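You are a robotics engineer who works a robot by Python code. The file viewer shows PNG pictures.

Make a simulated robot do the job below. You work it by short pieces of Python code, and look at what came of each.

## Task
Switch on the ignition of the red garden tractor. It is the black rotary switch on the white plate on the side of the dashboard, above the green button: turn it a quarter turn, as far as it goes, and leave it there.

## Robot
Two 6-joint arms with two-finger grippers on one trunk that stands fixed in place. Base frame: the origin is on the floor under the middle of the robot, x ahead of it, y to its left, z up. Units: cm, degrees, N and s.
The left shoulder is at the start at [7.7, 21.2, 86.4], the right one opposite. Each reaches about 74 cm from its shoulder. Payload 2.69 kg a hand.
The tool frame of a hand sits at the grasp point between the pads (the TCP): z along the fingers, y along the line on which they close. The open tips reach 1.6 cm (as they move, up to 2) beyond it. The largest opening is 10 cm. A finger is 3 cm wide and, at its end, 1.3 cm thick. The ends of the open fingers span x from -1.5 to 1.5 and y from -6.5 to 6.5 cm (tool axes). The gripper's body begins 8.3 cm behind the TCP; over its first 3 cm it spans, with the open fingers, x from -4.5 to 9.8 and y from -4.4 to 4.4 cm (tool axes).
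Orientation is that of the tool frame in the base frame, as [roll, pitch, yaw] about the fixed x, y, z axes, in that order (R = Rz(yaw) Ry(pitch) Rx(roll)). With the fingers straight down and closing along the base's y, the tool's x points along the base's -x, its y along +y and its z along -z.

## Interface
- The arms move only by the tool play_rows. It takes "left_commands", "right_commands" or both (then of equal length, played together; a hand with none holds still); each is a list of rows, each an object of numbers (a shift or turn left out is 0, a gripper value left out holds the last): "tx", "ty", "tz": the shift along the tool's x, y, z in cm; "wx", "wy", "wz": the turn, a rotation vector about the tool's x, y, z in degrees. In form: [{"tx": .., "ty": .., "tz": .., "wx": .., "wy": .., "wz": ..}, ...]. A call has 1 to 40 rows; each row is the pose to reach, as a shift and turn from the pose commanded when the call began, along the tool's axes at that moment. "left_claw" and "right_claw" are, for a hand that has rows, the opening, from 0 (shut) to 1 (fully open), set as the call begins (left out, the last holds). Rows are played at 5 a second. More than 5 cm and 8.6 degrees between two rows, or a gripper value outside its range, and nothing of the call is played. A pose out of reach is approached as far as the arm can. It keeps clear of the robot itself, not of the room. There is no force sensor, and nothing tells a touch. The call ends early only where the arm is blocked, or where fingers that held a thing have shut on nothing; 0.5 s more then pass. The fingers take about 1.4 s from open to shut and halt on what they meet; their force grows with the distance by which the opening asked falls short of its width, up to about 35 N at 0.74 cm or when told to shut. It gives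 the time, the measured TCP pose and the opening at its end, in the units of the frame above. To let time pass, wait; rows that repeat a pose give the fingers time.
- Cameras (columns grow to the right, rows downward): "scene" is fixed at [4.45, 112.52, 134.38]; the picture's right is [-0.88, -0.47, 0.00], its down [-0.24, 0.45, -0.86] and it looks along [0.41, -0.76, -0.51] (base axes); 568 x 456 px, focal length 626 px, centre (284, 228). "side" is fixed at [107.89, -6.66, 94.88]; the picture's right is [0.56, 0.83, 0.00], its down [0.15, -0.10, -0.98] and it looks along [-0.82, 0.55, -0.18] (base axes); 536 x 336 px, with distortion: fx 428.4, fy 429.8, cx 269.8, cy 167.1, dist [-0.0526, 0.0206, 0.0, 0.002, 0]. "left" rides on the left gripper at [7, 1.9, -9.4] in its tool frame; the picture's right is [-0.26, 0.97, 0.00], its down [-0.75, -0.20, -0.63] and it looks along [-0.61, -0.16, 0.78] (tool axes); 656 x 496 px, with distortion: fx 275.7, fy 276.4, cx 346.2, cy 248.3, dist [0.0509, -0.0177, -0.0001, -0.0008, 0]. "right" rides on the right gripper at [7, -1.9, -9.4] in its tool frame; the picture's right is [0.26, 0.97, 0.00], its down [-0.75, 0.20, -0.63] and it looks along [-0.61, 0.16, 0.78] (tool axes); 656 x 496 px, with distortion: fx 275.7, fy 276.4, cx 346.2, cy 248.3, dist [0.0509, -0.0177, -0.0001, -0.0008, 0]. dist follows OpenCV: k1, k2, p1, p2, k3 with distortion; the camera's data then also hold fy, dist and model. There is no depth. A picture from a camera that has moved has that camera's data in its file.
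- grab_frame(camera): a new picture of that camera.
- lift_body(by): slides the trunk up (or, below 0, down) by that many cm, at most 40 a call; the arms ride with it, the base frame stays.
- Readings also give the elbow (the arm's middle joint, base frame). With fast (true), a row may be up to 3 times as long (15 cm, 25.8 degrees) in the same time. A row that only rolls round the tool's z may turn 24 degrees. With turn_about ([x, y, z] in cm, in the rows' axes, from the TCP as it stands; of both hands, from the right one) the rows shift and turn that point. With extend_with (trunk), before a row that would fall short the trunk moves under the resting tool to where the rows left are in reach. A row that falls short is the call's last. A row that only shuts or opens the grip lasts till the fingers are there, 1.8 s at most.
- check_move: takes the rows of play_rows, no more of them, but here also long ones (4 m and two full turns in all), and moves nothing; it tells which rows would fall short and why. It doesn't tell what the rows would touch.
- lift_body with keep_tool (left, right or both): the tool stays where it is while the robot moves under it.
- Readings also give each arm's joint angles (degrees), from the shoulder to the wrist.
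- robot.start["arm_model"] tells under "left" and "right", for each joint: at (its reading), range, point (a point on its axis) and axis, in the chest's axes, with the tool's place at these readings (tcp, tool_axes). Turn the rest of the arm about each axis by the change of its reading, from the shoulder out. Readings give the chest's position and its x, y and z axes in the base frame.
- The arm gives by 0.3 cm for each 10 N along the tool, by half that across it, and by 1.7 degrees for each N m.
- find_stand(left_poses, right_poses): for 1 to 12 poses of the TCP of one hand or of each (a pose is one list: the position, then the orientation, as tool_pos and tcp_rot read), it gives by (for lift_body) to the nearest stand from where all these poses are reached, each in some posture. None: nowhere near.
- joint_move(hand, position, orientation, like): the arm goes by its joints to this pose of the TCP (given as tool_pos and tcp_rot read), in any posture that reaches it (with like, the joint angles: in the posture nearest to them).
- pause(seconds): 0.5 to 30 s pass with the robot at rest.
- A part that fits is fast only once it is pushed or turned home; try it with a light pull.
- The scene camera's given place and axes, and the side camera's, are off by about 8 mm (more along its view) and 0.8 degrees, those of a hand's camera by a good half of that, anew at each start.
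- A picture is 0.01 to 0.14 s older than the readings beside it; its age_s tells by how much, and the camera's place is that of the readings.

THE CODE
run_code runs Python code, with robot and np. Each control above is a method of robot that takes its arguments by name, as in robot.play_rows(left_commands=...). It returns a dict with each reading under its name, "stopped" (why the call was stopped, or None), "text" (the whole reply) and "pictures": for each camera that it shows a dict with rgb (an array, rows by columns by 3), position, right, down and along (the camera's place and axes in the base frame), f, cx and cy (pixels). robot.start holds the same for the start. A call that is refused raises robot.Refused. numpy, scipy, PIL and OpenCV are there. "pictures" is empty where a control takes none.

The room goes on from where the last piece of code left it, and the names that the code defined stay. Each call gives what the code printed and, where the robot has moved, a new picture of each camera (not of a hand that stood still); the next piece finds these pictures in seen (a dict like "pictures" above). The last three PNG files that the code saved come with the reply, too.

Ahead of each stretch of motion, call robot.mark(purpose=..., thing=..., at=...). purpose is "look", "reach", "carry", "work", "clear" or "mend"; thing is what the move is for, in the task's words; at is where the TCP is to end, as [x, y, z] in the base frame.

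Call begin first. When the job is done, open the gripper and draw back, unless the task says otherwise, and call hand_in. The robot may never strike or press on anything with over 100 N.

Request:
begin()

```text
The code runs in /workdir/runs/start0.
t: 0.0
left_tool_pos: [24.54, 29.14, 81.07]
left_tcp_rot: [180.0, 0.0, -180.0]
left_opening: 9.98
left_joint angles: [20.7, 117.2, 0.0, 128.0, -56.0, 89.5, -140.8]
left_elbow: [8.65, 46.47, 100.6]
right_tool_pos: [49.62, 9.44, 80.97]
right_tcp_rot: [179.9, -0.1, -180.0]
right_opening: 9.98
right_joint angles: [104.0, -6.0, 0.0, 21.2, -156.4, 115.2, -145.2]
right_elbow: [33.82, -6.77, 93.94]
trunk travel left (down, up): [-42.1, 51.9]
chest position: [0.05, -0.0, 86.28]
chest axes: [[1.0, 0.0004, -0.0001], [-0.0004, 1.0, -0.0002], [0.0001, 0.0002, 1.0]]
at 0 s; pictures: scene, right, left, side
```

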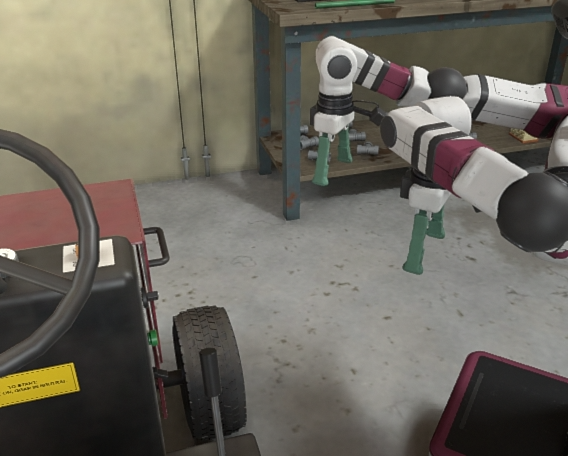

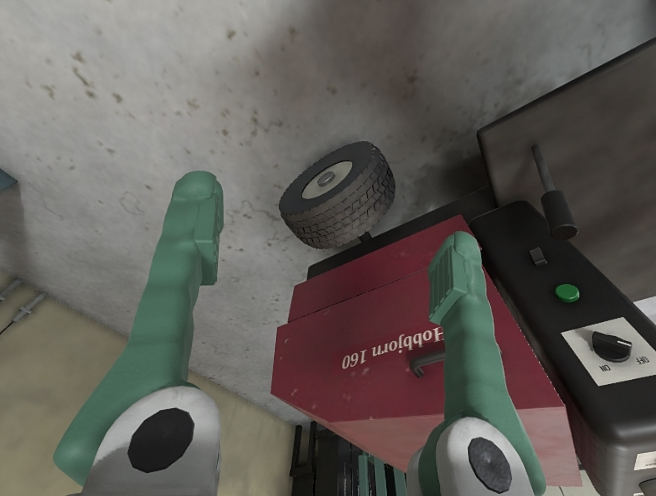

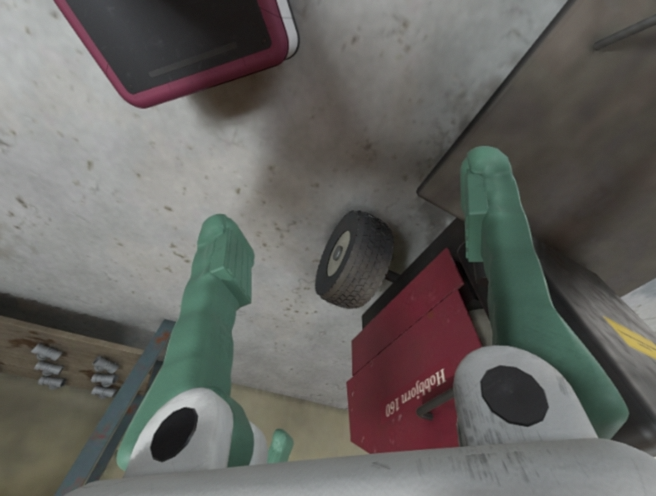

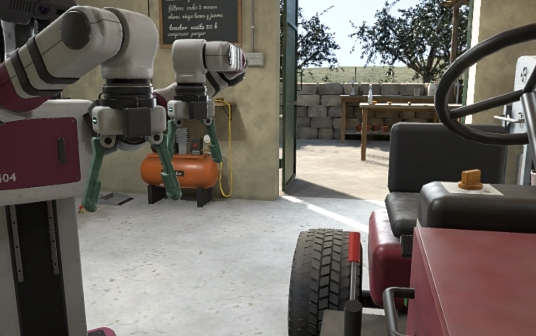

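```python
from PIL import Image
import cv2
P=robot.start['pictures']
for k,v in P.items():
    print(k,{a:b for a,b in v.items() if a!='rgb'})
print({k:v for k,v in robot.start.items() if k!='pictures'})
def crop(p,box,s,name):
    im=Image.fromarray(np.asarray(p['rgb']).astype(np.uint8)).crop(box)
    im=im.resize((im.width*s,im.height*s),Image.BICUBIC); im.save(name)
crop(P['right'],(516,230,656,410),6,'r.png')
crop(P['scene'],(60,220,260,420),5,'s.png')
crop(P['side'],(330,160,536,336),5,'d.png')
```

```text
scene {'position': array([  4.45, 112.52, 134.38]), 'right': array([-0.8802, -0.4745,  0.    ]), 'down': array([-0.2427,  0.4501, -0.8594]), 'along': array([ 0.4078, -0.7564, -0.5114]), 'f': 626.4, 'cx': 284.0, 'cy': 228.0, 'age_s': 0.084}
right {'position': array([42.62,  7.67, 90.43]), 'right': array([-2.567e-01,  9.665e-01, -4.000e-04]), 'down': array([0.7513, 0.1998, 0.629 ]), 'along': array([ 0.608 ,  0.1612, -0.7774]), 'f': 275.7, 'cx': 346.2, 'cy': 248.3, 'fy': 276.4, 'dist': array([ 0.0509, -0.0177, -0.0001, -0.0008,  0.    ]), 'model': 'radial', 'age_s': 0.021}
left {'position': array([17.57, 31.04, 90.59]), 'right': array([2.580e-01, 9.661e-01, 8.000e-04]), 'down': array([ 0.7514, -0.2012,  0.6285]), 'along': array([ 0.6073, -0.1617, -0.7778]), 'f': 275.7, 'cx': 346.2, 'cy': 248.3, 'fy': 276.4, 'dist': array([ 0.0509, -0.0177, -0.0001, -0.0008,  0.    ]), 'model': 'radial', 'age_s': 0.042}
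side {'position': array([107.89,  -6.66,  94.88]), 'right': array([0.5573, 0.8303, 0.    ]), 'down': array([ 0.1463, -0.0982, -0.9844]), 'along': array([-0.8174,  0.5485, -0.1762]), 'f': 428.4, 'cx': 269.8, 'cy': 167.1, 'fy': 429.8, 'dist': array([-0.0526,  0.0206,  0.    ,  0.002 ,  0.    ]), 'model': 'radial', 'age_s': 0.085}
{'stopped': None, 'text': 't: 0.0\nleft_tool_pos: [24.54, 29.14, 81.07]\nleft_tcp_rot: [180.0, 0.0, -180.0]\nleft_opening: 9.98\nleft_joint angles: [20.7, 117.2, 0.0, 128.0, -56.0, 89.5, -140.8]\nleft_elbow: [8.65, 46.47, 100.6]\nright_tool_pos: [49.62, 9.44, 80.97]\nright_tcp_rot: [179.9, -0.1, -180.0]\nright_opening: 9.98\nright_joint angles: [104.0, -6.0, 0.0, 21.2, -156.4, 115.2, -145.2]\nright_elbow: [33.82, -6.77, 93.94]\ntrunk travel left (down, up): [-42.1, 51.9]\nchest position: [0.05, -0.0, 86.28]\nchest axes: [[1.0, 0.0004, -0.0001], [-0.0004, 1.0, -0.0002], [0.0001, 0.0002, 1.0]]', 't': 0.0, 'left_tool_pos': [24.54, 29.14, 81.07], 'left_tcp_rot': [180.0, 0.0, -180.0], 'left_opening': 9.98, 'left_joint angles': [20.7, 117.2, 0.0, 128.0, -56.0, 89.5, -140.8], 'left_elbow': [8.65, 46.47, 100.6], 'right_tool_pos': [49.62, 9.44, 80.97], 'right_tcp_rot': [179.9, -0.1, -180.0], 'right_opening': 9.98, 'right_joint angles': [104.0, -6.0, 0.0, 21.2, -156.4, 115.2, -145.2], 'right_elbow': [33.82, -6.77, 93.94], 'trunk travel left (down, up)': [-42.1, 51.9], 'chest position': [0.05, -0.0, 86.28], 'chest axes': [[1.0, 0.0004, -0.0001], [-0.0004, 1.0, -0.0002], [0.0001, 0.0002, 1.0]], 'arm_model': {'left': {'at': [20.66, 117.21, 0.0, 128.0, -55.99, 89.46, -140.8], 'range': [[-66.0, 170.0], [-23.0, 147.0], [0.0, 0.0], [2.0, 144.0], [-164.0, 164.0], [-115.0, 115.0], [-172.0, 172.0]], 'point': [[6.99, 14.78, 0.01], [7.66, 21.17, 0.13], [7.13, 28.87, 3.98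], [8.47, 46.56, 13.91], [15.76, 43.56, 15.38], [24.57, 29.04, 15.23], [24.57, 29.04, 9.73]], 'axis': [[0.0, -0.9553, -0.2957], [0.9357, -0.1043, 0.3371], [0.0, 0.0, 0.0], [0.3475, 0.4387, -0.8287], [-0.7752, 0.6317, 0.0093], [0.6317, 0.7752, 0.0003], [-0.0002, -0.0002, 1.0]], 'slides': [False, False, False, False, False, False, False], 'tcp': [24.57, 29.04, -5.27], 'tool_axes': [[-1.0, -0.0004, -0.0002], [-0.0004, 1.0, 0.0002], [0.0002, 0.0002, -1.0]]}, 'right': {'at': [103.96, -6.04, 0.0, 21.18, -156.38, 115.16, -145.23], 'range': [[-66.0, 170.0], [-23.0, 147.0], [0.0, 0.0], [2.0, 144.0], [-164.0, 164.0], [-115.0, 115.0], [-172.0, 172.0]], 'point': [[6.99, -14.82, 0.0], [8.83, -20.55, 2.25], [16.53, -16.73, 3.08], [33.82, -7.04, 7.55], [40.93, -3.45, 8.46], [49.6, 9.49, 15.25], [49.59, 9.48, 9.75]], 'axis': [[0.0, -0.9554, 0.2953], [0.2413, -0.2866, -0.9272], [0.0, 0.0, 0.0], [0.3827, -0.8499, 0.3623], [0.7444, 0.5159, 0.4239], [-0.5699, 0.8218, 0.0006], [-0.0015, -0.0003, -1.0]], 'slides': [False, False, False, False, False, False, False], 'tcp': [49.57, 9.48, -5.25], 'tool_axes': [[-1.0, 0.0004, 0.0015], [0.0004, 1.0, -0.0003], [-0.0015, -0.0003, -1.0]]}}}
at 0 s; pictures: r.png, s.png, d.png
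```

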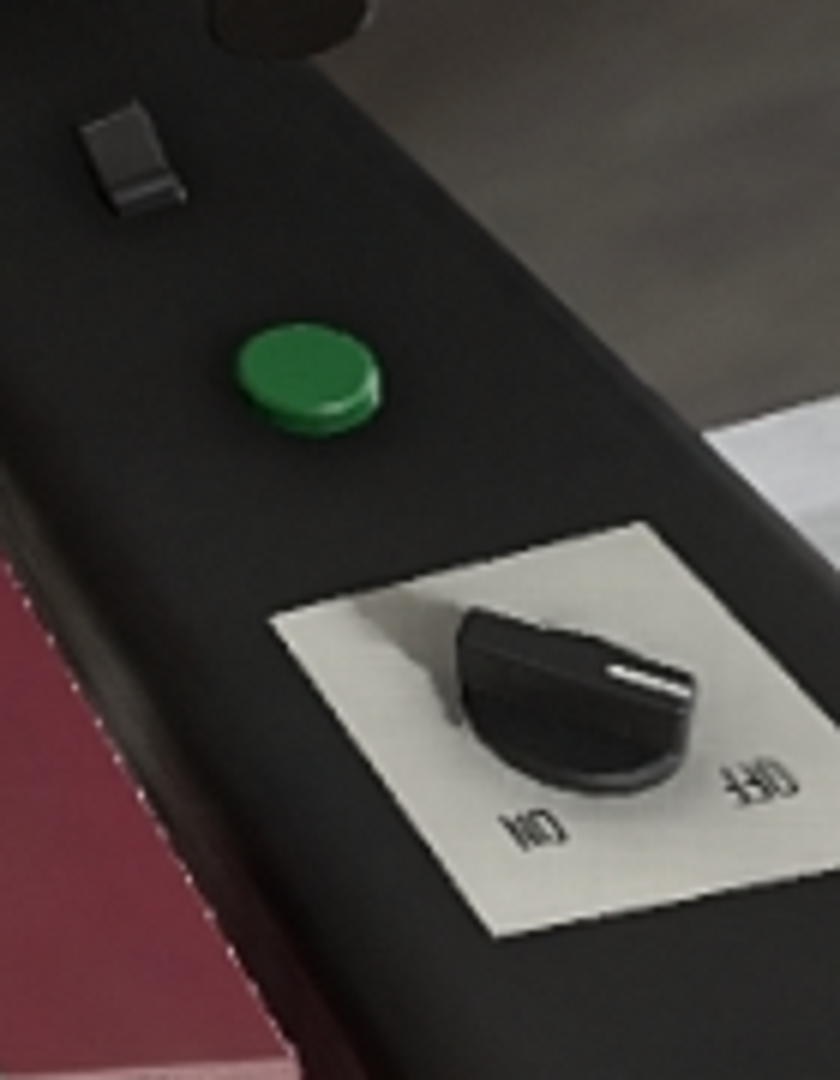

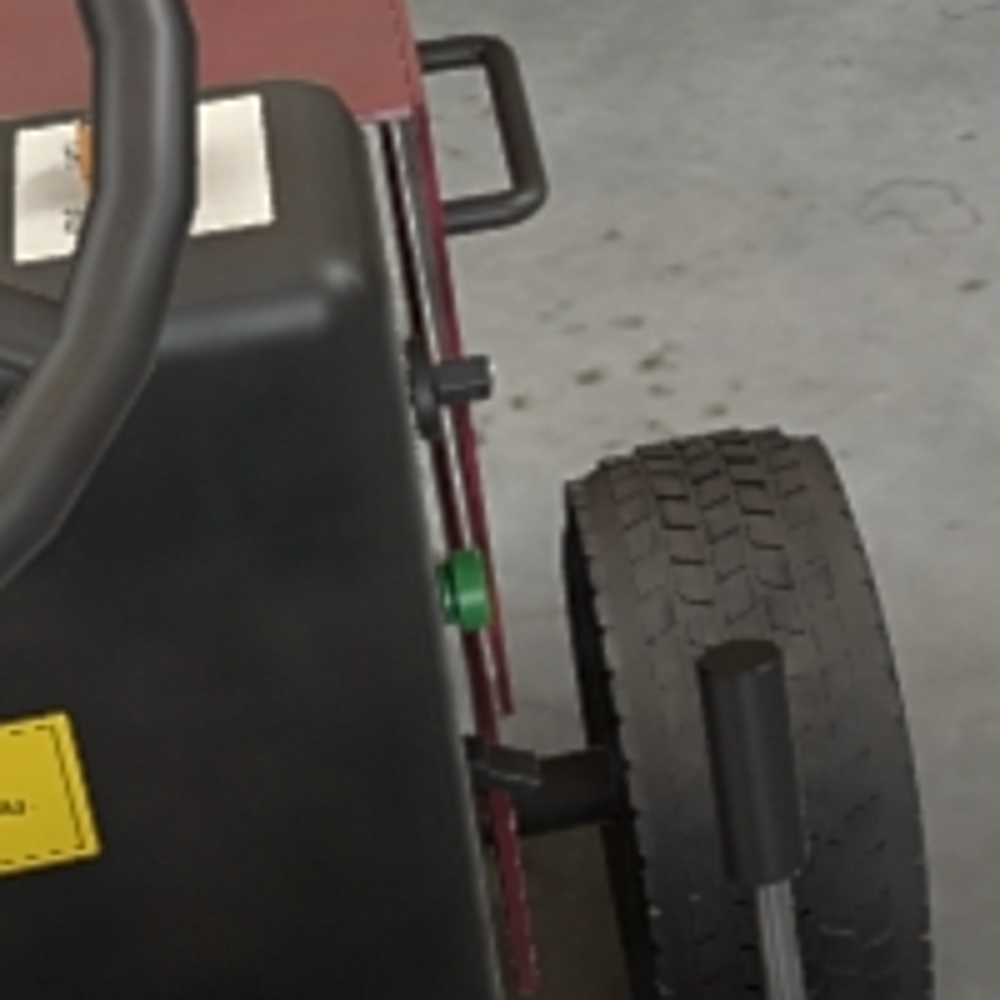

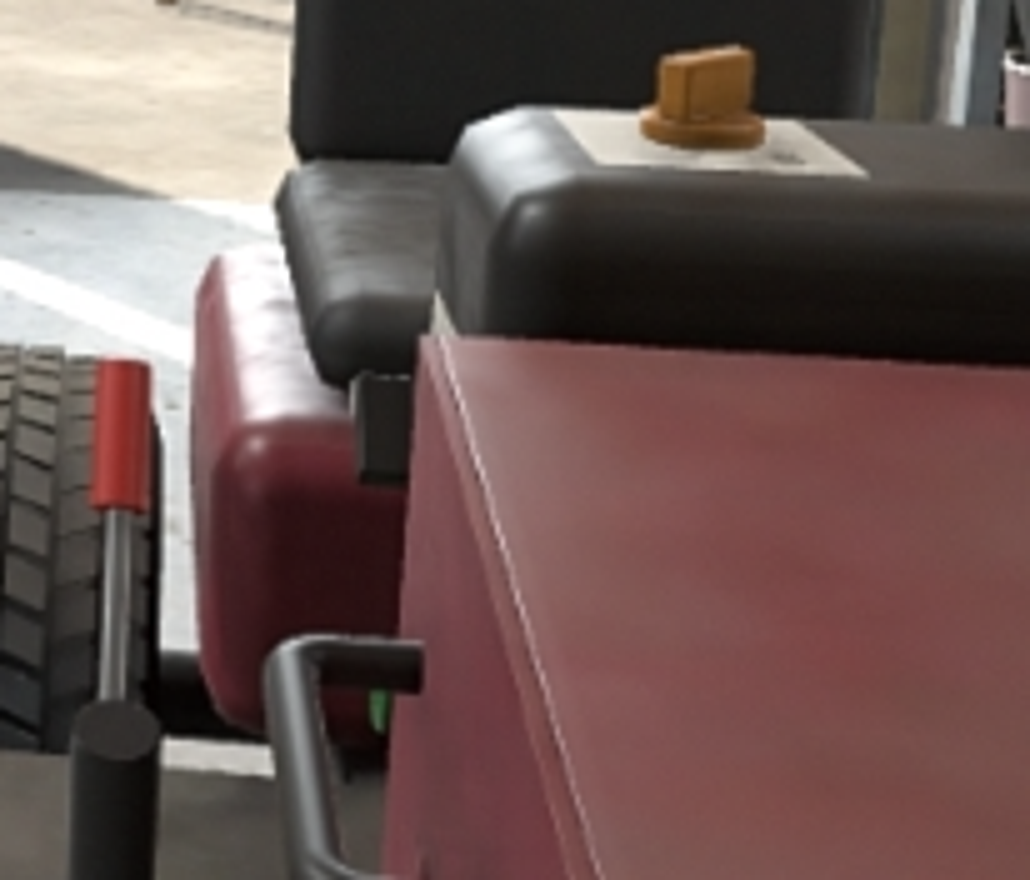

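```python
from scipy.spatial.transform import Rotation as Rot
from scipy.optimize import least_squares
np.set_printoptions(precision=3,suppress=True)
def K(p): return np.array([[p['f'],0,p['cx']],[0,p.get('fy',p['f']),p['cy']],[0,0,1.]])
def D(p): return np.array(p.get('dist',np.zeros(5)),float)
def Rc(p): return np.array([p['right'],p['down'],p['along']],float)
def ray(p,uv):
    n=cv2.undistortPointsIter(np.array([[uv]],float),K(p),D(p),None,None,(3,100,1e-9))[0,0]
    d=Rc(p).T@np.array([n[0],n[1],1]); return np.array(p['position'],float),d/np.linalg.norm(d)
def proj(p,X):
    X=np.atleast_2d(np.array(X,float)); c=(X-p['position'])@Rc(p).T
    return cv2.projectPoints(c,np.zeros(3),np.zeros(3),K(p),D(p))[0][:,0]
def tri(obs):
    A=np.zeros((3,3));b=np.zeros(3);rs=[]
    for p,uv in obs:
        o,d=ray(p,uv);M=np.eye(3)-np.outer(d,d);A+=M;b+=M@o;rs.append((o,M))
    X=np.linalg.solve(A,b);return X,[round(float(np.linalg.norm(M@(X-o))),2) for o,M in rs]
def onplane(p,uv,X0,n):
    o,d=ray(p,uv);return o+d*((np.array(X0)-o)@n)/(d@n)
r=lambda u,v:(516+u/6-.5,230+v/6-.5)
s=lambda u,v:(60+u/5-.5,220+v/5-.5)
d=lambda u,v:(330+u/5-.5,160+v/5-.5)
print('tip',tri([(P['right'],r(693,692)),(P['scene'],s(490,375)),(P['side'],d(355,385))]))
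print('tip rs',tri([(P['right'],r(693,692)),(P['scene'],s(490,375))]))
print('low',tri([(P['right'],r(462,625)),(P['side'],d(360,475))]))
print('button',tri([(P['right'],r(305,370)),(P['scene'],s(482,590))]))
print('button',tri([(P['right'],r(305,370)),(P['scene'],s(482,590)),(P['side'],d(372,700))]))
print('lever top',tri([(P['right'],(565,232)),(P['scene'],s(740,657)),(P['side'],d(117,728))]))
print('plate top rear',tri([(P['right'],(660,373)),(P['side'],d(438,290))]))
print('hood corner',tri([(P['right'],r(297,1055)),(P['side'],d(421,337)),(P['scene'],s(415,108))]))
print('hood front corner',tri([(P['right'],(271,394)),(P['scene'],(133,180))]))
crop(P['right'],(256,200,656,496),3,'r.png')
crop(P['scene'],(0,120,300,456),3,'s.png')
```

```text
tip (array([63.451, 48.623, 71.137]), [0.12, 0.47, 0.53])
tip rs (array([63.15 , 48.281, 71.225]), [0.03, 0.03])
low (array([65.426, 47.387, 68.639]), [0.22, 0.22])
button (array([64.916, 48.201, 61.138]), [0.07, 0.07])
button (array([65.256, 48.389, 60.876]), [0.19, 0.43, 0.46])
lever top (array([57.519, 44.118, 57.598]), [0.15, 0.53, 0.63])
plate top rear (array([64.59 , 51.92 , 73.777]), [0.3, 0.3])
hood corner (array([70.866, 42.295, 75.915]), [0.22, 0.36, 0.33])
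hood front corner (array([103.139,   7.918,  65.174]), [0.3, 0.3])
at 0 s; pictures: r.png, s.png
```

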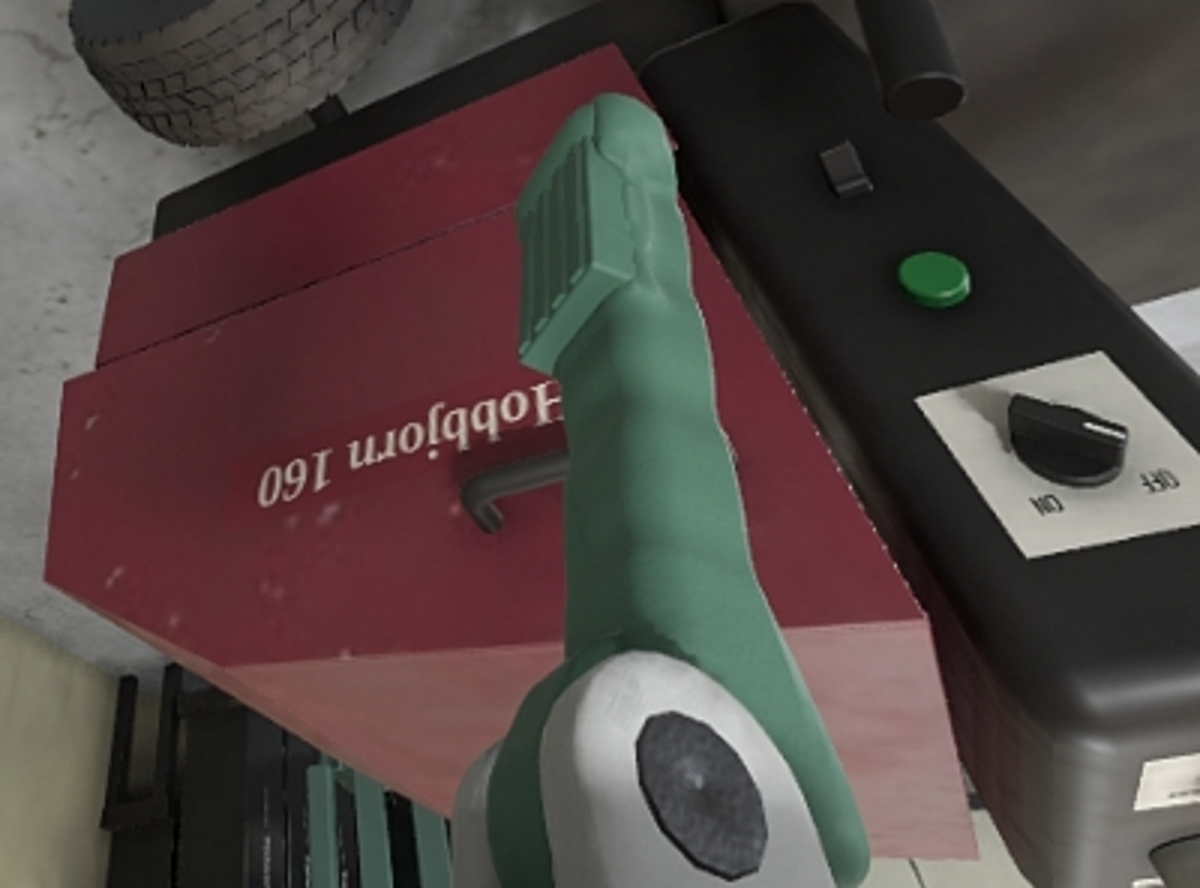

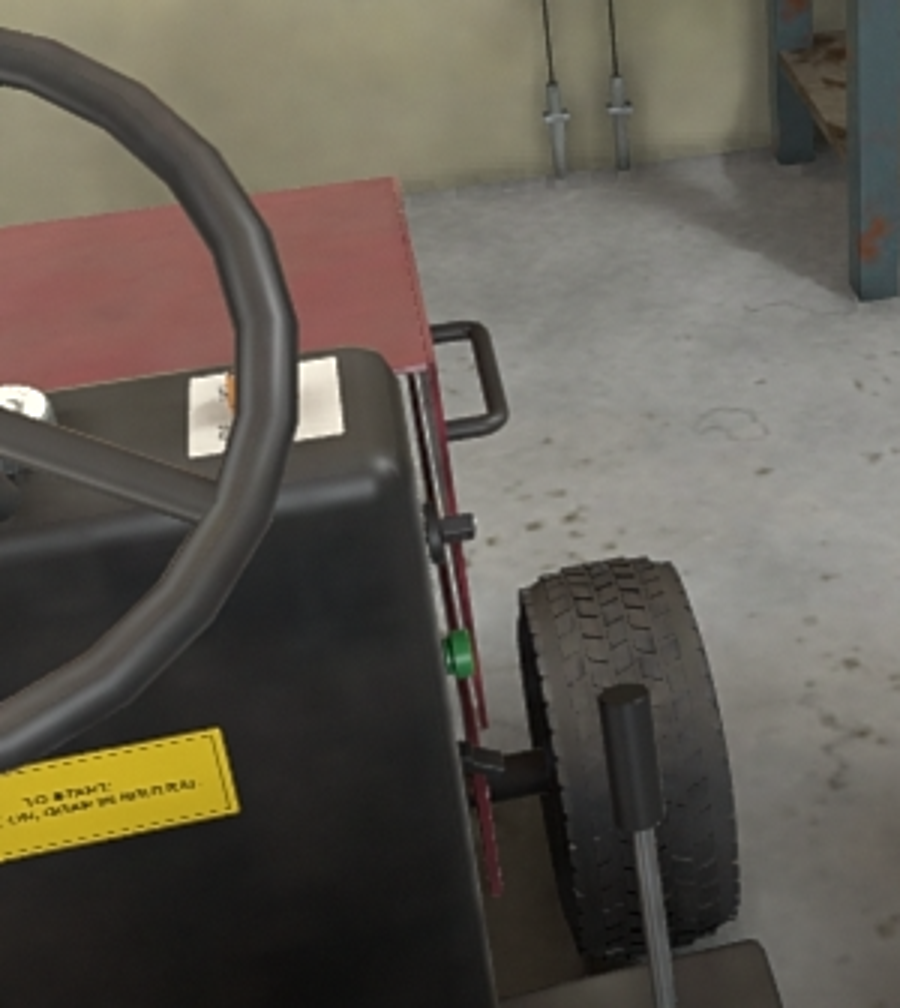

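```python
r3=lambda u,v:(256+u/3-.5,200+v/3-.5)
def hdir(p,a,b):
    n=np.cross(ray(p,a)[1],ray(p,b)[1]);h=np.cross(n,[0,0,1]);h/=np.linalg.norm(h)
    if h[0]<0:h=-h
    return np.degrees(np.arctan2(h[1],h[0]))
print(hdir(P['right'],r(270,620),r(643,521)),hdir(P['right'],r(497,938),r(840,870)),hdir(P['right'],r3(118,257),r3(612,43)),hdir(P['right'],r3(97,369),r3(515,207)))
print(hdir(P['right'],(479,131),(655,37)), hdir(P['left'],(417,190),(570,0)))
yaw=np.radians(43); n=np.array([np.cos(yaw),np.sin(yaw),0]); h=np.array([np.sin(yaw),-np.cos(yaw),0])
X0=np.array([64.5,51.8,73.8])
for uv in [r(270,620),r(643,521),r(497,938),r(535,830),r(760,785)]:
    X=onplane(P['right'],uv,X0,n);print(X,X@n,X@h)
T0=np.array([63.35,48.5,71.15])
print(T0@n)
for uv in [r(470,607),r(456,642),r(696,672),r(688,712),r(608,668),r(690,690)]:
    X=onplane(P['right'],uv,T0,n);print(X,X@n,X@h)
```

```text
-43.5485129316154 -45.22972922035514 -44.95113863753125 -44.81387469234841
-44.26441077828318 -44.72485475736629
[68.924 47.056 66.086] 82.49982880567393 12.591362823143138
[63.678 52.681 65.844] 82.49982880567391 4.900217265267689
[68.885 47.098 73.652] 82.49982880567391 12.534392674453652
[67.633 48.441 71.784] 82.49982880567391 10.697893554436074
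[64.939 51.329 71.784] 82.49982880567391 6.748864634583544
79.40817746060563
[64.82  46.924 68.447] 79.40817746060563 9.889166794370603
[65.268 46.443 69.11 ] 79.40817746060563 10.546640041049885
[63.105 48.762 70.753] 79.40817746060563 7.375231298237051
[63.52  48.318 71.466] 79.40817746060563 7.982960383386973
[63.927 47.881 70.308] 79.40817746060563 8.580710273114818
[63.316 48.537 71.066] 79.40817746060563 7.683963990718373
at 0 s; pictures: none, as the robot has not moved
```

```python
yaw=np.radians(45.1); n=np.array([np.cos(yaw),np.sin(yaw),0]); h=np.array([np.sin(yaw),-np.cos(yaw),0]); up=np.array([0,0,1.])
C=np.array([64.2,47.65,69.95])
AM=robot.start['arm_model']['left']; chest=np.array(robot.start['chest position'])
def fk(q,full=False):
    R=np.eye(3);t=np.zeros(3);pts=[]
    for i in range(7):
        a=np.array(AM['axis'][i]);p=np.array(AM['point'][i])
        pts.append(R@p+t+chest)
        if np.linalg.norm(a)<.5: continue
        Ri=Rot.from_rotvec(a/np.linalg.norm(a)*np.radians(q[i]-AM['at'][i])).as_matrix()
        t=R@(p-Ri@p)+t;R=R@Ri
    pos=R@np.array(AM['tcp'])+t+chest; Rt=R@np.array(AM['tool_axes']).T
    return (pos,Rt,pts) if full else (pos,Rt)
idx=[0,1,3,4,5,6];lo=np.array(AM['range'])[idx,0];hi=np.array(AM['range'])[idx,1]
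def ik(pos,R,q0):
    def f(x):
        q=np.zeros(7);q[idx]=x;p,Rr=fk(q)
        return np.r_[p-pos,20*Rot.from_matrix(Rr@R.T).as_rotvec()]
    o=least_squares(f,np.clip(np.array(q0)[idx],lo+.01,hi-.01),bounds=(lo,hi))
    q=np.zeros(7);q[idx]=o.x;return q,np.linalg.norm(o.fun)
def Rtool(a,n_=None):  # a: clockwise angle of tool x from up, seen from the robot
    x=np.cos(np.radians(a))*up+np.sin(np.radians(a))*h
    return np.column_stack([x,np.cross(n,x),n])
rng=np.random.default_rng(0)
for back in (10,0):
  for a in (-45,45,135,225):
    sols=[]
    for k in range(25):
        q0=np.zeros(7);q0[idx]=rng.uniform(lo,hi)
        q,e=ik(C+n*(0.3-back),Rtool(a),q0)
        if e<.01 and not any(np.abs(q-s_).max()<1 for s_ in sols): sols.append(q)
    for q in sols: print(back,a,q.round(0),fk(q,True)[2][3].round(0))
```

```text
10 -45 [ 20.  26.   0. 107. 139.  66.  97.] [20. 33. 63.]
10 -45 [ 21.  12.   0.  84. -65. -52. -64.] [21. 26. 61.]
10 45 [ 20.  26.   0. 107. 139.  66.   7.] [20. 33. 63.]
10 45 [  21.   12.    0.   84.  -65.  -52. -154.] [21. 26. 61.]
10 135 [ 21.  12.   0.  84. -65. -52. 116.] [21. 26. 61.]
10 135 [ 20.  26.   0. 107. 139.  66. -83.] [20. 33. 63.]
10 225 [ 21.  12.   0.  84. -65. -52.  26.] [21. 26. 61.]
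0 -45 [ 34.  24.   0.  55. -67. -41. -46.] [27. 31. 67.]
0 -45 [ 33.  33.   0.  79. 142.  53. 107.] [25. 35. 68.]
0 45 [ 33.  33.   0.  79. 142.  53.  17.] [25. 35. 68.]
0 45 [  34.   24.    0.   55.  -67.  -41. -136.] [27. 31. 67.]
0 135 [ 33.  33.   0.  79. 142.  53. -73.] [25. 35. 68.]
0 135 [ 34.  24.   0.  55. -67. -41. 134.] [27. 31. 67.]
0 225 [ 34.  24.   0.  55. -67. -41.  44.] [27. 31. 67.]
0 225 [  33.   33.    0.   79.  142.   53. -163.] [25. 35. 68.]
at 0 s; pictures: none, as the robot has not moved
```

```python
q0=np.array(AM['at'])
for back in (10,12):
    qa,e=ik(C-n*back,Rtool(-45),[21,12,0,84,-65,-52,-64]);print(qa,e)
    for t in np.linspace(0,1,11):
        p,R,pts=fk(q0+(qa-q0)*t,True)
        a=np.array(robot.start['left_tool_pos']);b=C-n*back;u=(b-a)/np.linalg.norm(b-a)
        print(round(t,1),p.round(1),'z',R[:,2].round(2),'x',R[:,0].round(2),'wrist',pts[5].round(0),'elbow',pts[3].round(0),'to knob',round((C-p)@n,1),'off line',np.linalg.norm(np.cross(p-a,u)).round(1))
eul=lambda R:Rot.from_matrix(R).as_euler('xyz',degrees=True)
poses=[list(C-n*10)+list(eul(Rtool(-45)))]+[list(C+n*.3)+list(eul(Rtool(a))) for a in (-45,-10,20,48)]
print(robot.find_stand(left_poses=[[float(x) for x in p] for p in poses]))
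```

```text
[ 21.124  11.954   0.     84.768 -65.128 -51.993 -64.227] 4.577124738680607e-14
0.0 [24.6 29.  81. ] z [ 0.  0. -1.] x [-1. -0. -0.] wrist [ 25.  29. 102.] elbow [  9.  47. 100.] to knob 41.1 off line 0.1
0.1 [30.8 24.8 81.5] z [ 0.21 -0.33 -0.92] x [-0.97 -0.18 -0.15] wrist [ 27.  32. 100.] elbow [10. 48. 96.] to knob 39.8 off line 6.4
0.2 [36.6 21.7 84.2] z [ 0.39 -0.59 -0.7 ] x [-0.9  -0.4  -0.16] wrist [29. 34. 99.] elbow [12. 49. 91.] to knob 37.9 off line 12.4
0.3 [41.9 20.7 88. ] z [ 0.55 -0.73 -0.4 ] x [-0.81 -0.59 -0.02] wrist [31. 36. 96.] elbow [14. 49. 86.] to knob 34.8 off line 17.4
0.4 [46.7 22.1 91.7] z [ 0.68 -0.73 -0.07] x [-0.7  -0.68  0.22] wrist [33. 37. 93.] elbow [16. 48. 81.] to knob 30.5 off line 21.1
0.5 [50.9 25.6 93.9] z [ 0.78 -0.59  0.22] x [-0.61 -0.63  0.49] wrist [35. 38. 89.] elbow [17. 46. 76.] to knob 25.0 off line 22.9
0.6 [54.3 30.4 93.9] z [ 0.85 -0.34  0.41] x [-0.53 -0.45  0.72] wrist [37. 37. 86.] elbow [19. 44. 72.] to knob 19.2 off line 22.7
0.7 [56.9 35.3 91.1] z [ 0.88 -0.03  0.47] x [-0.47 -0.19  0.86] wrist [39. 36. 81.] elbow [20. 40. 68.] to knob 13.9 off line 20.1
0.8 [58.3 39.3 85.6] z [0.87 0.27 0.41] x [-0.45  0.09  0.89] wrist [40. 34. 77.] elbow [20. 36. 65.] to knob 10.1 off line 15.2
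0.9 [58.5 41.2 78.2] z [0.81 0.53 0.24] x [-0.46  0.33  0.82] wrist [42. 30. 73.] elbow [21. 31. 63.] to knob 8.6 off line 8.3
1.0 [57.1 40.6 69.9] z [ 0.71  0.71 -0.  ] x [-0.5   0.5   0.71] wrist [43. 26. 70.] elbow [21. 26. 61.] to knob 10.0 off line 0.0
[ 18.994   8.987   0.     89.012 -66.581 -52.783 -66.721] 4.182898476585593e-13
0.0 [24.6 29.  81. ] z [ 0.  0. -1.] x [-1. -0. -0.] wrist [ 25.  29. 102.] elbow [  9.  47. 100.] to knob 41.1 off line 0.1
0.1 [30.6 24.7 81.3] z [ 0.2  -0.33 -0.92] x [-0.97 -0.17 -0.15] wrist [ 26.  31. 100.] elbow [10. 48. 95.] to knob 40.0 off line 6.3
0.2 [36.2 21.4 83.8] z [ 0.38 -0.6  -0.7 ] x [-0.91 -0.39 -0.16] wrist [28. 34. 98.] elbow [12. 49. 90.] to knob 38.3 off line 12.2
0.3 [41.4 20.1 87.4] z [ 0.54 -0.74 -0.4 ] x [-0.82 -0.57 -0.03] wrist [30. 35. 96.] elbow [14. 49. 85.] to knob 35.6 off line 17.2
0.4 [46.1 21.2 91. ] z [ 0.66 -0.75 -0.07] x [-0.72 -0.66  0.2 ] wrist [32. 37. 92.] elbow [16. 48. 80.] to knob 31.5 off line 20.8
0.5 [50.1 24.5 93.3] z [ 0.76 -0.6   0.22] x [-0.63 -0.62  0.47] wrist [34. 37. 89.] elbow [17. 46. 75.] to knob 26.4 off line 22.6
0.6 [53.5 29.1 93.4] z [ 0.84 -0.36  0.42] x [-0.55 -0.45  0.71] wrist [36. 36. 85.] elbow [18. 43. 71.] to knob 20.7 off line 22.3
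0.7 [55.9 33.9 90.7] z [ 0.87 -0.05  0.49] x [-0.49 -0.2   0.85] wrist [38. 35. 81.] elbow [19. 40. 67.] to knob 15.6 off line 19.8
0.8 [57.2 37.8 85.4] z [0.87 0.26 0.42] x [-0.46  0.08  0.89] wrist [39. 32. 77.] elbow [20. 35. 64.] to knob 11.9 off line 15.0
0.9 [57.2 39.8 78.1] z [0.81 0.53 0.25] x [-0.46  0.33  0.82] wrist [41. 29. 73.] elbow [20. 30. 62.] to knob 10.5 off line 8.2
1.0 [55.7 39.1 69.9] z [ 0.71  0.71 -0.  ] x [-0.5   0.5   0.71] wrist [41. 25. 70.] elbow [20. 25. 60.] to knob 12.0 off line 0.0
{'stopped': None, 'text': 'by: -10.0', 'by': -10.0, 'pictures': {}}
at 0 s; pictures: scene, side
```

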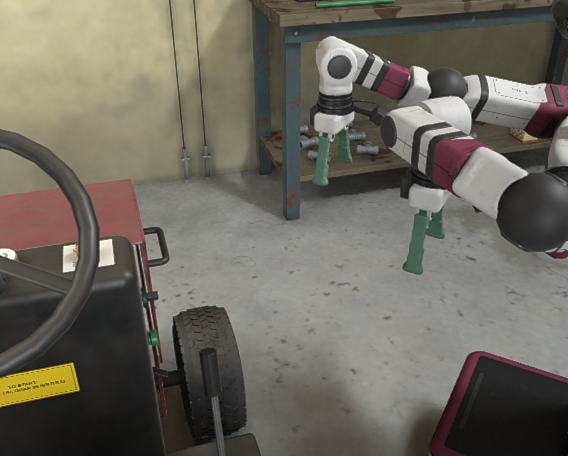

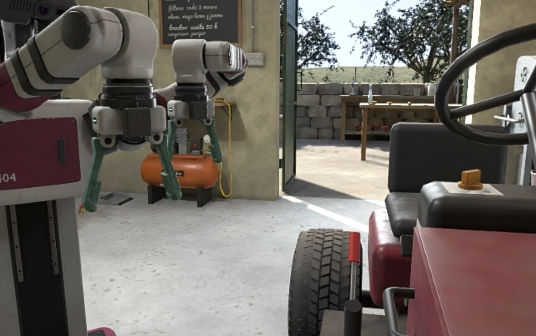

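```python
for p in poses: print(np.round(p,1),robot.find_stand(left_poses=[[float(x) for x in p]])['text'])
def rows_from(p0,R0,path):
    out=[]
    for p,R in path:
        t=R0.T@(np.array(p)-p0);w=np.degrees(Rot.from_matrix(R0.T@R).as_rotvec())
        out.append(dict(zip(['tx','ty','tz','wx','wy','wz'],map(float,np.r_[t,w]))))
    return out
def interp(p0,R0,p1,R1,N):
    w=Rot.from_matrix(R0.T@R1).as_rotvec()
    return [(p0+(p1-p0)*t,R0@Rot.from_rotvec(w*t).as_matrix()) for t in np.arange(1,N+1)/N]
p0=np.array(robot.start['left_tool_pos']);R0=Rot.from_euler('xyz',robot.start['left_tcp_rot'],degrees=True).as_matrix()
for a in (-45,135):
    print(a,np.degrees(Rot.from_matrix(R0.T@Rtool(a)).magnitude()))
    path=interp(p0,R0,C-n*10,Rtool(a),24)+interp(C-n*10,Rtool(a),C+n*.3,Rtool(a),4)+interp(C+n*.3,Rtool(a),C+n*.3,Rtool(a+92),8)
    print(robot.check_move(left_commands=rows_from(p0,R0,path))['text'])
    q=q0.copy()
    for p,R in path[::1]:
        q,e=ik(p,R,q);print(q.round(0),round(e,2))
```

```text
[ 57.1  40.6  70.   90.  -45.  135.1] by: 0.0
[ 64.4  47.9  70.   90.  -45.  135.1] by: -10.0
[ 64.4  47.9  70.   90.  -80.  135.1] by: -10.0
[ 64.4  47.9  70.  -90.  -70.  -44.9] by: -10.0
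[ 64.4  47.9  70.  -90.  -42.  -44.9] by: -10.0
-45 119.94228177729305
left hand would fall short: row 4, 5, 6, 7, 8, 9, 10, 11, 12, 13, 14, 15, 16, 17, 18, 19, 20, 21, 22, 23, 24, 25, 26, 27, 28, 29, 30, 31, 32, 33, 34, 35, 36 (row 4: joint 2 at its end (1 is at the shoulder); short by 1.3 cm and 4.0 degrees; another posture of the arm reaches the last pose; with extend_with the robot looks for a place from which the rows are in reach)
[  12.  129.    0.  127.  -54.   80. -150.] 0.0
[   5.  138.    0.  126.  -53.   72. -157.] 0.0
[  -0.  146.    0.  124.  -52.   66. -162.] 0.0
[  -2.  147.    0.  124.  -55.   64. -164.] 0.93
[  -4.  147.    0.  123.  -58.   62. -166.] 2.01
[  -5.  147.    0.  123.  -62.   60. -168.] 3.07
[  -6.  147.    0.  122.  -66.   58. -170.] 4.1
[  -7.  147.    0.  122.  -70.   56. -171.] 5.11
[  -8.  147.    0.  122.  -74.   54. -172.] 6.09
[ -10.  147.    0.  122.  -79.   52. -172.] 7.05
[ -11.  147.    0.  122.  -85.   50. -172.] 7.99
[ -12.  147.    0.  122.  -90.   48. -172.] 8.9
[ -13.  147.    0.  122.  -96.   46. -172.] 9.79
[ -15.  147.    0.  122. -101.   44. -172.] 10.65
[ -16.  147.    0.  121. -107.   43. -172.] 11.49
[ -17.  147.    0.  121. -113.   41. -172.] 12.3
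[ -19.  147.    0.  121. -119.   40. -172.] 13.1
[ -20.  147.    0.  121. -126.   39. -172.] 13.87
[ -22.  147.    0.  124. -140.   42. -164.] 14.61
[ -27.  147.    0.  127. -157.   47. -155.] 15.24
[ -29.  147.    0.  127. -164.   48. -154.] 15.78
[ -29.  147.    0.  125. -164.   47. -159.] 16.43
[ -29.  147.    0.  123. -164.   45. -163.] 17.18
[ -29.  147.    0.  121. -164.   42. -168.] 18.03
[ -31.  147.    0.  116. -164.   39. -168.] 18.44
[ -32.  147.    0.  112. -164.   36. -168.] 18.97
[ -34.  147.    0.  108. -164.   33. -168.] 19.63
[ -35.  147.    0.  104. -164.   30. -168.] 20.41
[ -36.  147.    0.  104. -164.   30. -172.] 20.57
[ -37.  147.    0.  104. -164.   31. -172.] 21.41
[ -37.  147.    0.  105. -164.   32. -172.] 22.9
[ -38.  147.    0.  105. -164.   33. -172.] 24.9
[ -39.  147.    0.  105. -164.   33. -172.] 27.32
[ -40.  147.    0.  105. -164.   34. -172.] 30.05
[ -41.  147.    0.  106. -164.   35. -172.] 33.0
[ -42.  147.    0.  106. -164.   36. -172.] 36.13
135 120.05775181158975
left hand would fall short: row 3, 4, 5, 6, 7, 8, 9, 10, 18, 19, 20, 21, 22, 23, 24, 25, 26, 27, 28, 29, 30, 31, 32, 33, 34, 35, 36 (row 3: the arm can't take that pose from this posture; short by 1.3 cm and 4.0 degrees; another posture of the arm reaches the last pose; with extend_with the robot looks for a place from which the rows are in reach)
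[  25.  109.    0.  128.  -62.   94. -134.] 0.0
[  30.  101.    0.  128.  -68.  100. -127.] 0.16
[  29.  103.    0.  128.  -71.   95. -126.] 0.43
[  26.  104.    0.  129.  -75.   91. -123.] 0.64
[  24.  106.    0.  129.  -79.   86. -120.] 0.77
[  21.  107.    0.  130.  -83.   81. -117.] 0.81
[  18.  109.    0.  131.  -87.   76. -113.] 0.75
[  15.  112.    0.  132.  -92.   70. -107.] 0.57
[  11.  114.    0.  132.  -98.   64. -101.] 0.26
[  14.  106.    0.  134. -106.   71.  -97.] 0.0
[  17.   97.    0.  135. -114.   79.  -95.] 0.0
[  18.   91.    0.  135. -121.   83.  -93.] 0.0
[  19.   85.    0.  136. -129.   87.  -92.] 0.0
[  18.   79.    0.  136. -137.   90.  -91.] 0.0
[  18.   73.    0.  136. -146.   92.  -92.] 0.0
[  17.   67.    0.  135. -155.   92.  -93.] 0.0
[  16.   62.    0.  134. -164.   92.  -94.] 0.0
[  16.   62.    0.  131. -164.   88.  -92.] 1.4
[  16.   62.    0.  127. -164.   84.  -90.] 2.88
[  17.   62.    0.  124. -164.   81.  -89.] 4.37
[  17.   61.    0.  120. -164.   78.  -87.] 5.87
[  18.   61.    0.  116. -164.   74.  -86.] 7.36
[  19.   60.    0.  112. -164.   71.  -85.] 8.84
[  20.   59.    0.  108. -164.   67.  -84.] 10.32
[  22.   58.    0.  100. -164.   61.  -88.] 10.04
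[  24.   56.    0.   92. -164.   53.  -92.] 9.73
[  27.   54.    0.   83. -164.   46.  -96.] 9.36
[  30.   52.    0.   72. -164.   37. -101.] 8.91
[  30.   52.    0.   72. -164.   37. -112.] 8.91
[  30.   52.    0.   72. -164.   37. -124.] 8.91
[  30.   52.    0.   72. -164.   37. -135.] 8.91
[  30.   52.    0.   72. -164.   37. -147.] 8.91
[  30.   52.    0.   72. -164.   37. -158.] 8.91
[  30.   52.    0.   72. -164.   37. -170.] 8.91
[  28.   55.    0.   79. -164.   42. -172.] 9.24
[  24.   58.    0.   85. -164.   47. -172.] 10.5
at 0 s; pictures: scene, side
```

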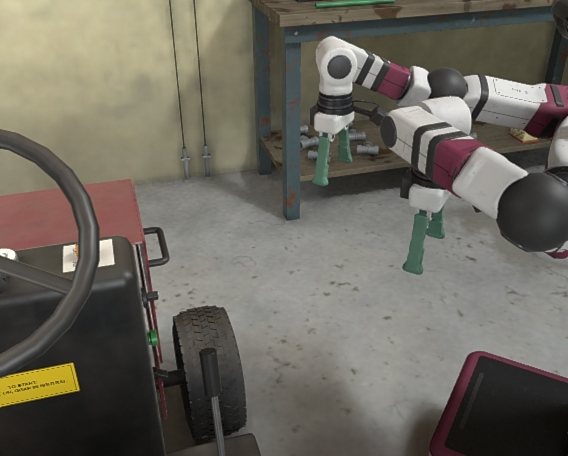

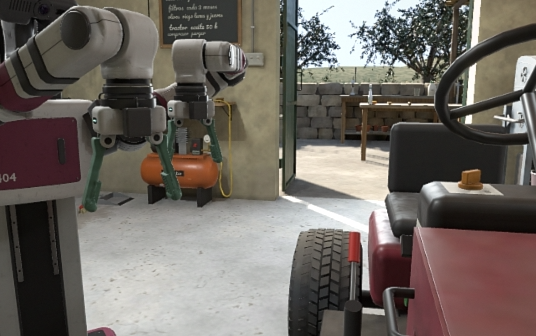

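```python
Ppre=C-n*7.0
qa,e=ik(Ppre,Rtool(-45),[21,12,0,84,-65,-52,-64]);print(qa)
for ex in (0,2,4,6): print(ex,ik(C+n*ex,Rtool(-45),qa))
def qpath(c,ts):
    c=c.reshape(3,6);Q=q0+np.outer(ts,qa-q0)
    for k in range(3): Q[:,idx]+=np.outer(np.sin((k+1)*np.pi*ts),c[k])
    return Q
ts=np.linspace(0,1,21)
def cost(c):
    Q=qpath(c,ts);F=[fk(q) for q in Q];res=[]
    for i in range(len(ts)-1):
        res+=list((F[i+1][0]-F[i][0])/2.0)+list(np.degrees(Rot.from_matrix(F[i][1].T@F[i+1][1]).as_rotvec())/8)+list((Q[i+1]-Q[i])[idx]/9)
    for (p,R),q in zip(F,Q):
        res.append(max(0,7-(C-p)@n));res.append(max(0,70-p[2]));res.append(max(0,q[3]-132)/3)
    return np.array(res)
o=least_squares(cost,np.zeros(18),max_nfev=25);copt=o.x
for q in qpath(copt,ts):
    p,R,pts=fk(q,True);print(q.round(0),p.round(1),'z',R[:,2].round(2),'elb',pts[3].round(0),round((C-p)@n,1))
```

```text
[ 24.479  15.916   0.     77.637 -63.8   -49.986 -60.072]
0 (array([ 33.977,  23.359,   0.   ,  56.012, -66.429, -41.862, -46.73 ]), np.float64(1.648134550367322e-10))
2 (array([ 37.508,  25.21 ,   0.   ,  47.775, -69.771, -38.715, -40.797]), np.float64(7.841558852991111e-14))
4 (array([ 41.779,  27.093,   0.   ,  37.83 , -75.521, -35.25 , -32.617]), np.float64(2.1893924579356743e-14))
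6 (array([ 47.536,  29.247,   0.   ,  24.669, -86.008, -31.647, -19.858]), np.float64(4.7729278491556686e-14))
[  21.  117.    0.  128.  -56.   89. -141.] [24.6 29.  81. ] z [ 0.  0. -1.] elb [  9.  47. 100.] 41.1
[  17.  113.    0.  123.  -56.   86. -137.] [27.2 28.6 80.3] z [ 0.03 -0.12 -0.99] elb [ 9. 47. 98.] 39.6
[  14.  109.    0.  119.  -57.   82. -133.] [29.8 28.5 79.6] z [ 0.07 -0.24 -0.97] elb [10. 48. 96.] 37.8
[  11.  105.    0.  115.  -57.   77. -129.] [32.4 28.6 78.8] z [ 0.12 -0.34 -0.93] elb [10. 49. 94.] 36.0
[   8.  101.    0.  111.  -57.   72. -125.] [34.9 28.8 78. ] z [ 0.19 -0.44 -0.88] elb [10. 49. 92.] 34.0
[   5.   97.    0.  108.  -56.   67. -121.] [37.3 29.2 77.2] z [ 0.27 -0.51 -0.81] elb [10. 50. 90.] 32.1
[   3.   93.    0.  105.  -56.   60. -117.] [39.7 29.6 76.6] z [ 0.37 -0.57 -0.73] elb [10. 50. 88.] 30.1
[   1.   88.    0.  103.  -55.   54. -113.] [42.  30.1 76. ] z [ 0.47 -0.61 -0.64] elb [10. 50. 85.] 28.1
[  -1.   83.    0.  102.  -55.   47. -109.] [44.1 30.8 75.5] z [ 0.58 -0.62 -0.53] elb [10. 50. 83.] 26.1
[  -2.   77.    0.  101.  -55.   39. -106.] [46.1 31.6 75. ] z [ 0.68 -0.6  -0.41] elb [ 9. 49. 80.] 24.1
[  -3.   70.    0.  100.  -55.   32. -102.] [47.9 32.5 74.5] z [ 0.78 -0.56 -0.3 ] elb [ 9. 48. 76.] 22.2
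[ -3.  63.   0. 100. -57.  25. -98.] [49.5 33.5 74. ] z [ 0.86 -0.48 -0.18] elb [ 9. 47. 73.] 20.4
[ -2.  56.   0.  99. -58.  17. -95.] [51.  34.6 73.6] z [ 0.92 -0.38 -0.08] elb [ 9. 45. 70.] 18.6
[ -1.  49.   0.  98. -60.  10. -91.] [52.3 35.7 73.1] z [ 0.97 -0.26  0.02] elb [ 9. 43. 67.] 16.9
[  1.  42.   0.  96. -61.   2. -87.] [53.6 36.9 72.7] z [ 0.99 -0.12  0.09] elb [10. 41. 65.] 15.1
[  4.  36.   0.  94. -63.  -5. -83.] [54.9 38.1 72.3] z [0.99 0.03 0.13] elb [12. 38. 63.] 13.4
[  7.  31.   0.  92. -64. -14. -78.] [56.  39.4 71.8] z [0.97 0.19 0.16] elb [13. 36. 62.] 11.6
[ 11.  26.   0.  89. -65. -22. -74.] [57.1 40.6 71.4] z [0.93 0.34 0.15] elb [15. 34. 61.] 10.0
[ 15.  22.   0.  85. -65. -31. -69.] [58.1 41.7 71. ] z [0.87 0.48 0.12] elb [18. 32. 61.] 8.6
[ 20.  19.   0.  82. -64. -41. -65.] [58.8 42.4 70.5] z [0.79 0.6  0.07] elb [20. 30. 62.] 7.5
[ 24.  16.   0.  78. -64. -50. -60.] [59.3 42.7 69.9] z [ 0.71  0.71 -0.  ] elb [22. 28. 62.] 7.0
at 0 s; pictures: none, as the robot has not moved
```

```python
tt=np.linspace(0,1,401);Q=qpath(copt,tt);F=[fk(q) for q in Q]
ds=[max(np.linalg.norm(F[i+1][0]-F[i][0])/4.5,np.degrees(Rot.from_matrix(F[i][1].T@F[i+1][1]).magnitude())/8.2) for i in range(400)]
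S=np.r_[0,np.cumsum(ds)];print(S[-1])
def mkpath(N):
    tq=np.interp(np.arange(1,N+1)/N*S[-1],S,tt);Qn=qpath(copt,tq)
    return [fk(q) for q in Qn],Qn
for N in (int(np.ceil(S[-1])),int(np.ceil(S[-1]))+1,int(np.ceil(S[-1]))+2,30):
    path,Qn=mkpath(N)
    full=path+interp(Ppre,Rtool(-45),C+n*.5,Rtool(-45),2)+interp(C+n*.5,Rtool(-45),C+n*.5,Rtool(48),5)
    print(N,Qn[:,5].round(1),robot.check_move(left_commands=rows_from(p0,R0,full))['text'])
```

```text
29.548254283360382
30 [ 86.7  83.8  80.9  77.7  74.3  70.6  66.7  62.6  58.3  53.8  49.2  44.6
  39.9  35.2  30.4  25.7  21.   16.3  11.6   6.8   1.9  -3.1  -8.3 -13.6
 -19.1 -24.9 -30.8 -37.  -43.4 -50. ] left hand would fall short: row 23, 37 (row 23: joint 6 at its end (1 is at the shoulder); short by 0.8 cm and 214.0 degrees; another posture of the arm reaches the last pose; with extend_with the robot looks for a place from which the rows are in reach)
31 [ 86.8  84.   81.1  78.1  74.9  71.4  67.6  63.7  59.6  55.3  50.9  46.4
  41.8  37.3  32.7  28.2  23.6  19.1  14.5   9.9   5.2   0.4  -4.4  -9.5
 -14.7 -20.1 -25.6 -31.4 -37.4 -43.6 -50. ] left hand would fall short: row 24, 25, 26, 38 (row 24: joint 6 at its end (1 is at the shoulder); short by 0.8 cm and 215.0 degrees; another posture of the arm reaches the last pose; with extend_with the robot looks for a place from which the rows are in reach)
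32 [ 86.8  84.2  81.4  78.5  75.4  72.   68.5  64.7  60.7  56.6  52.4  48.1
  43.7  39.3  34.9  30.4  26.   21.6  17.2  12.8   8.3   3.7  -0.9  -5.7
 -10.6 -15.7 -20.9 -26.3 -32.  -37.8 -43.8 -50. ] left hand would fall short: row 24, 25, 39 (row 24: joint 6 at its end (1 is at the shoulder); short by 0.8 cm and 213.0 degrees; another posture of the arm reaches the last pose; with extend_with the robot looks for a place from which the rows are in reach)
30 [ 86.7  83.8  80.9  77.7  74.3  70.6  66.7  62.6  58.3  53.8  49.2  44.6
  39.9  35.2  30.4  25.7  21.   16.3  11.6   6.8   1.9  -3.1  -8.3 -13.6
 -19.1 -24.9 -30.8 -37.  -43.4 -50. ] left hand would fall short: row 23, 37 (row 23: joint 6 at its end (1 is at the shoulder); short by 0.8 cm and 214.0 degrees; another posture of the arm reaches the last pose; with extend_with the robot looks for a place from which the rows are in reach)
at 0 s; pictures: scene, side
```

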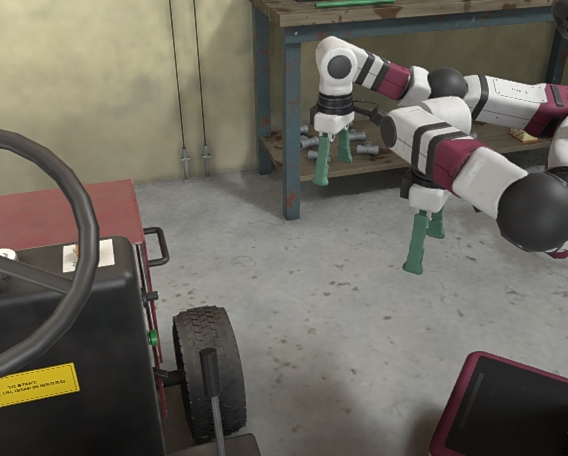

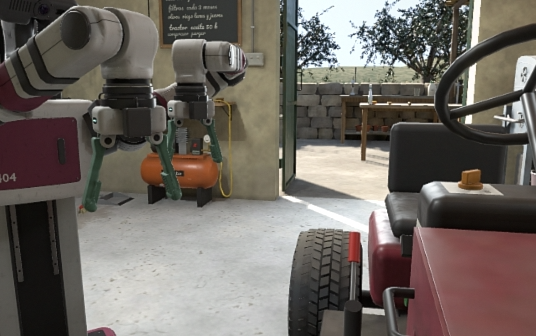

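```python
path,Qn=mkpath(30)
full=path+interp(Ppre,Rtool(-45),C+n*1.0,Rtool(-45),2)+interp(C+n*1.0,Rtool(-45),C+n*1.0,Rtool(52),6)
rows=rows_from(p0,R0,full)
prev=np.zeros(3)
for rw in rows:
    w=np.array([rw['wx'],rw['wy'],rw['wz']]);w2=w*(1-360/np.linalg.norm(w))
    if np.linalg.norm(w2-prev)<np.linalg.norm(w-prev): w=w2;print('unwrapped')
    rw['wx'],rw['wy'],rw['wz']=map(float,w);prev=w
print(robot.check_move(left_commands=rows)['text'])
for k in (10,13,16):
    print(k,Qn[k-1].round(0))
    for t in np.linspace(0,1,6):
        p,R=fk(Qn[k-1]+(qa-Qn[k-1])*t);print('  ',p.round(1),round((C-p)@n,1))
```

```text
unwrapped
unwrapped
unwrapped
unwrapped
unwrapped
unwrapped
unwrapped
unwrapped
unwrapped
unwrapped
unwrapped
unwrapped
unwrapped
unwrapped
unwrapped
every row is in reach
10 [   1.   88.    0.  103.  -55.   54. -113.]
   [42.  30.1 76. ] 28.1
   [50.2 32.5 79.9] 20.6
   [55.6 37.2 82.4] 13.4
   [58.6 42.1 81.4] 7.8
   [59.7 44.6 76.7] 5.3
   [59.3 42.7 69.9] 7.0
13 [  -2.   77.    0.  101.  -55.   40. -106.]
   [46.  31.6 75. ] 24.2
   [52.3 35.2 78.2] 17.2
   [56.3 39.7 79.6] 11.2
   [58.5 43.4 78.4] 7.0
   [59.4 44.7 74.8] 5.5
   [59.3 42.7 69.9] 7.0
16 [ -3.  64.   0. 100. -56.  26. -99.]
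   [49.3 33.4 74.1] 20.6
   [53.8 37.4 76.3] 14.6
   [56.6 41.2 77. ] 9.9
   [58.3 43.8 75.8] 6.9
   [59.1 44.5 73.2] 5.8
   [59.3 42.7 69.9] 7.0
at 0 s; pictures: scene, side
```

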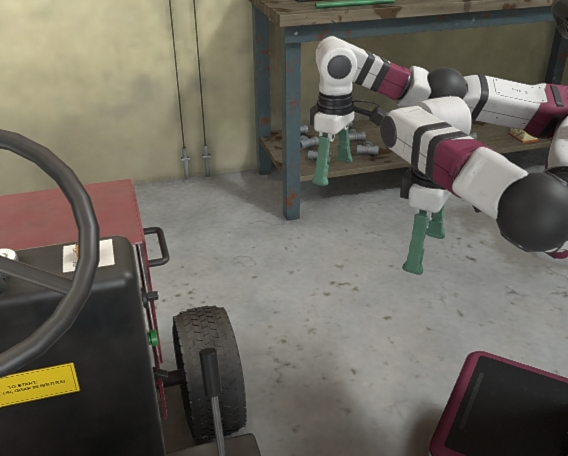

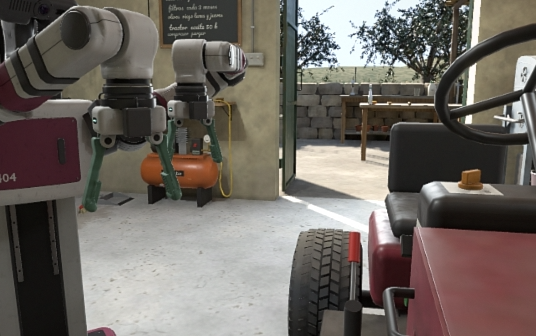

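```python
robot.mark(purpose="reach",thing="black rotary ignition switch",at=[float(x) for x in Ppre])
try:
    res=robot.play_rows(left_commands=rows[:30],left_claw=0.4)
    print(res['text'])
except robot.Refused as e:
    print('refused',e)
```

```text
t: 3.0
left_tool_pos: [44.19, 30.73, 75.51]
left_tcp_rot: [-126.6, -27.8, -118.0]
left_opening: 4.01
left_joint angles: [-32.0, 114.8, 0.0, 117.1, 20.3, 22.4, -173.1]
left_elbow: [10.32, 47.97, 96.79]
left hand out of reach, approached as far as the arm can: row 12 (row 12: joint 6 at its end (1 is at the shoulder); short by 0.9 cm and 4.0 degrees)
right_tool_pos: [49.62, 9.44, 80.97]
right_tcp_rot: [-180.0, -0.1, -180.0]
right_opening: 9.98
right_joint angles: [104.0, -6.1, 0.0, 21.0, -156.4, 115.1, -145.3]
right_elbow: [33.95, -6.93, 93.88]
left joints allow a turn about the tool's z of: [0.0, -340.0]
trunk travel left (down, up): [-42.1, 51.9]
chest position: [0.05, -0.0, 86.28]
chest axes: [[1.0, 0.0, -0.0001], [0.0, 1.0, -0.0002], [0.0001, 0.0002, 1.0]]
at 3 s; pictures: scene, left, side
```

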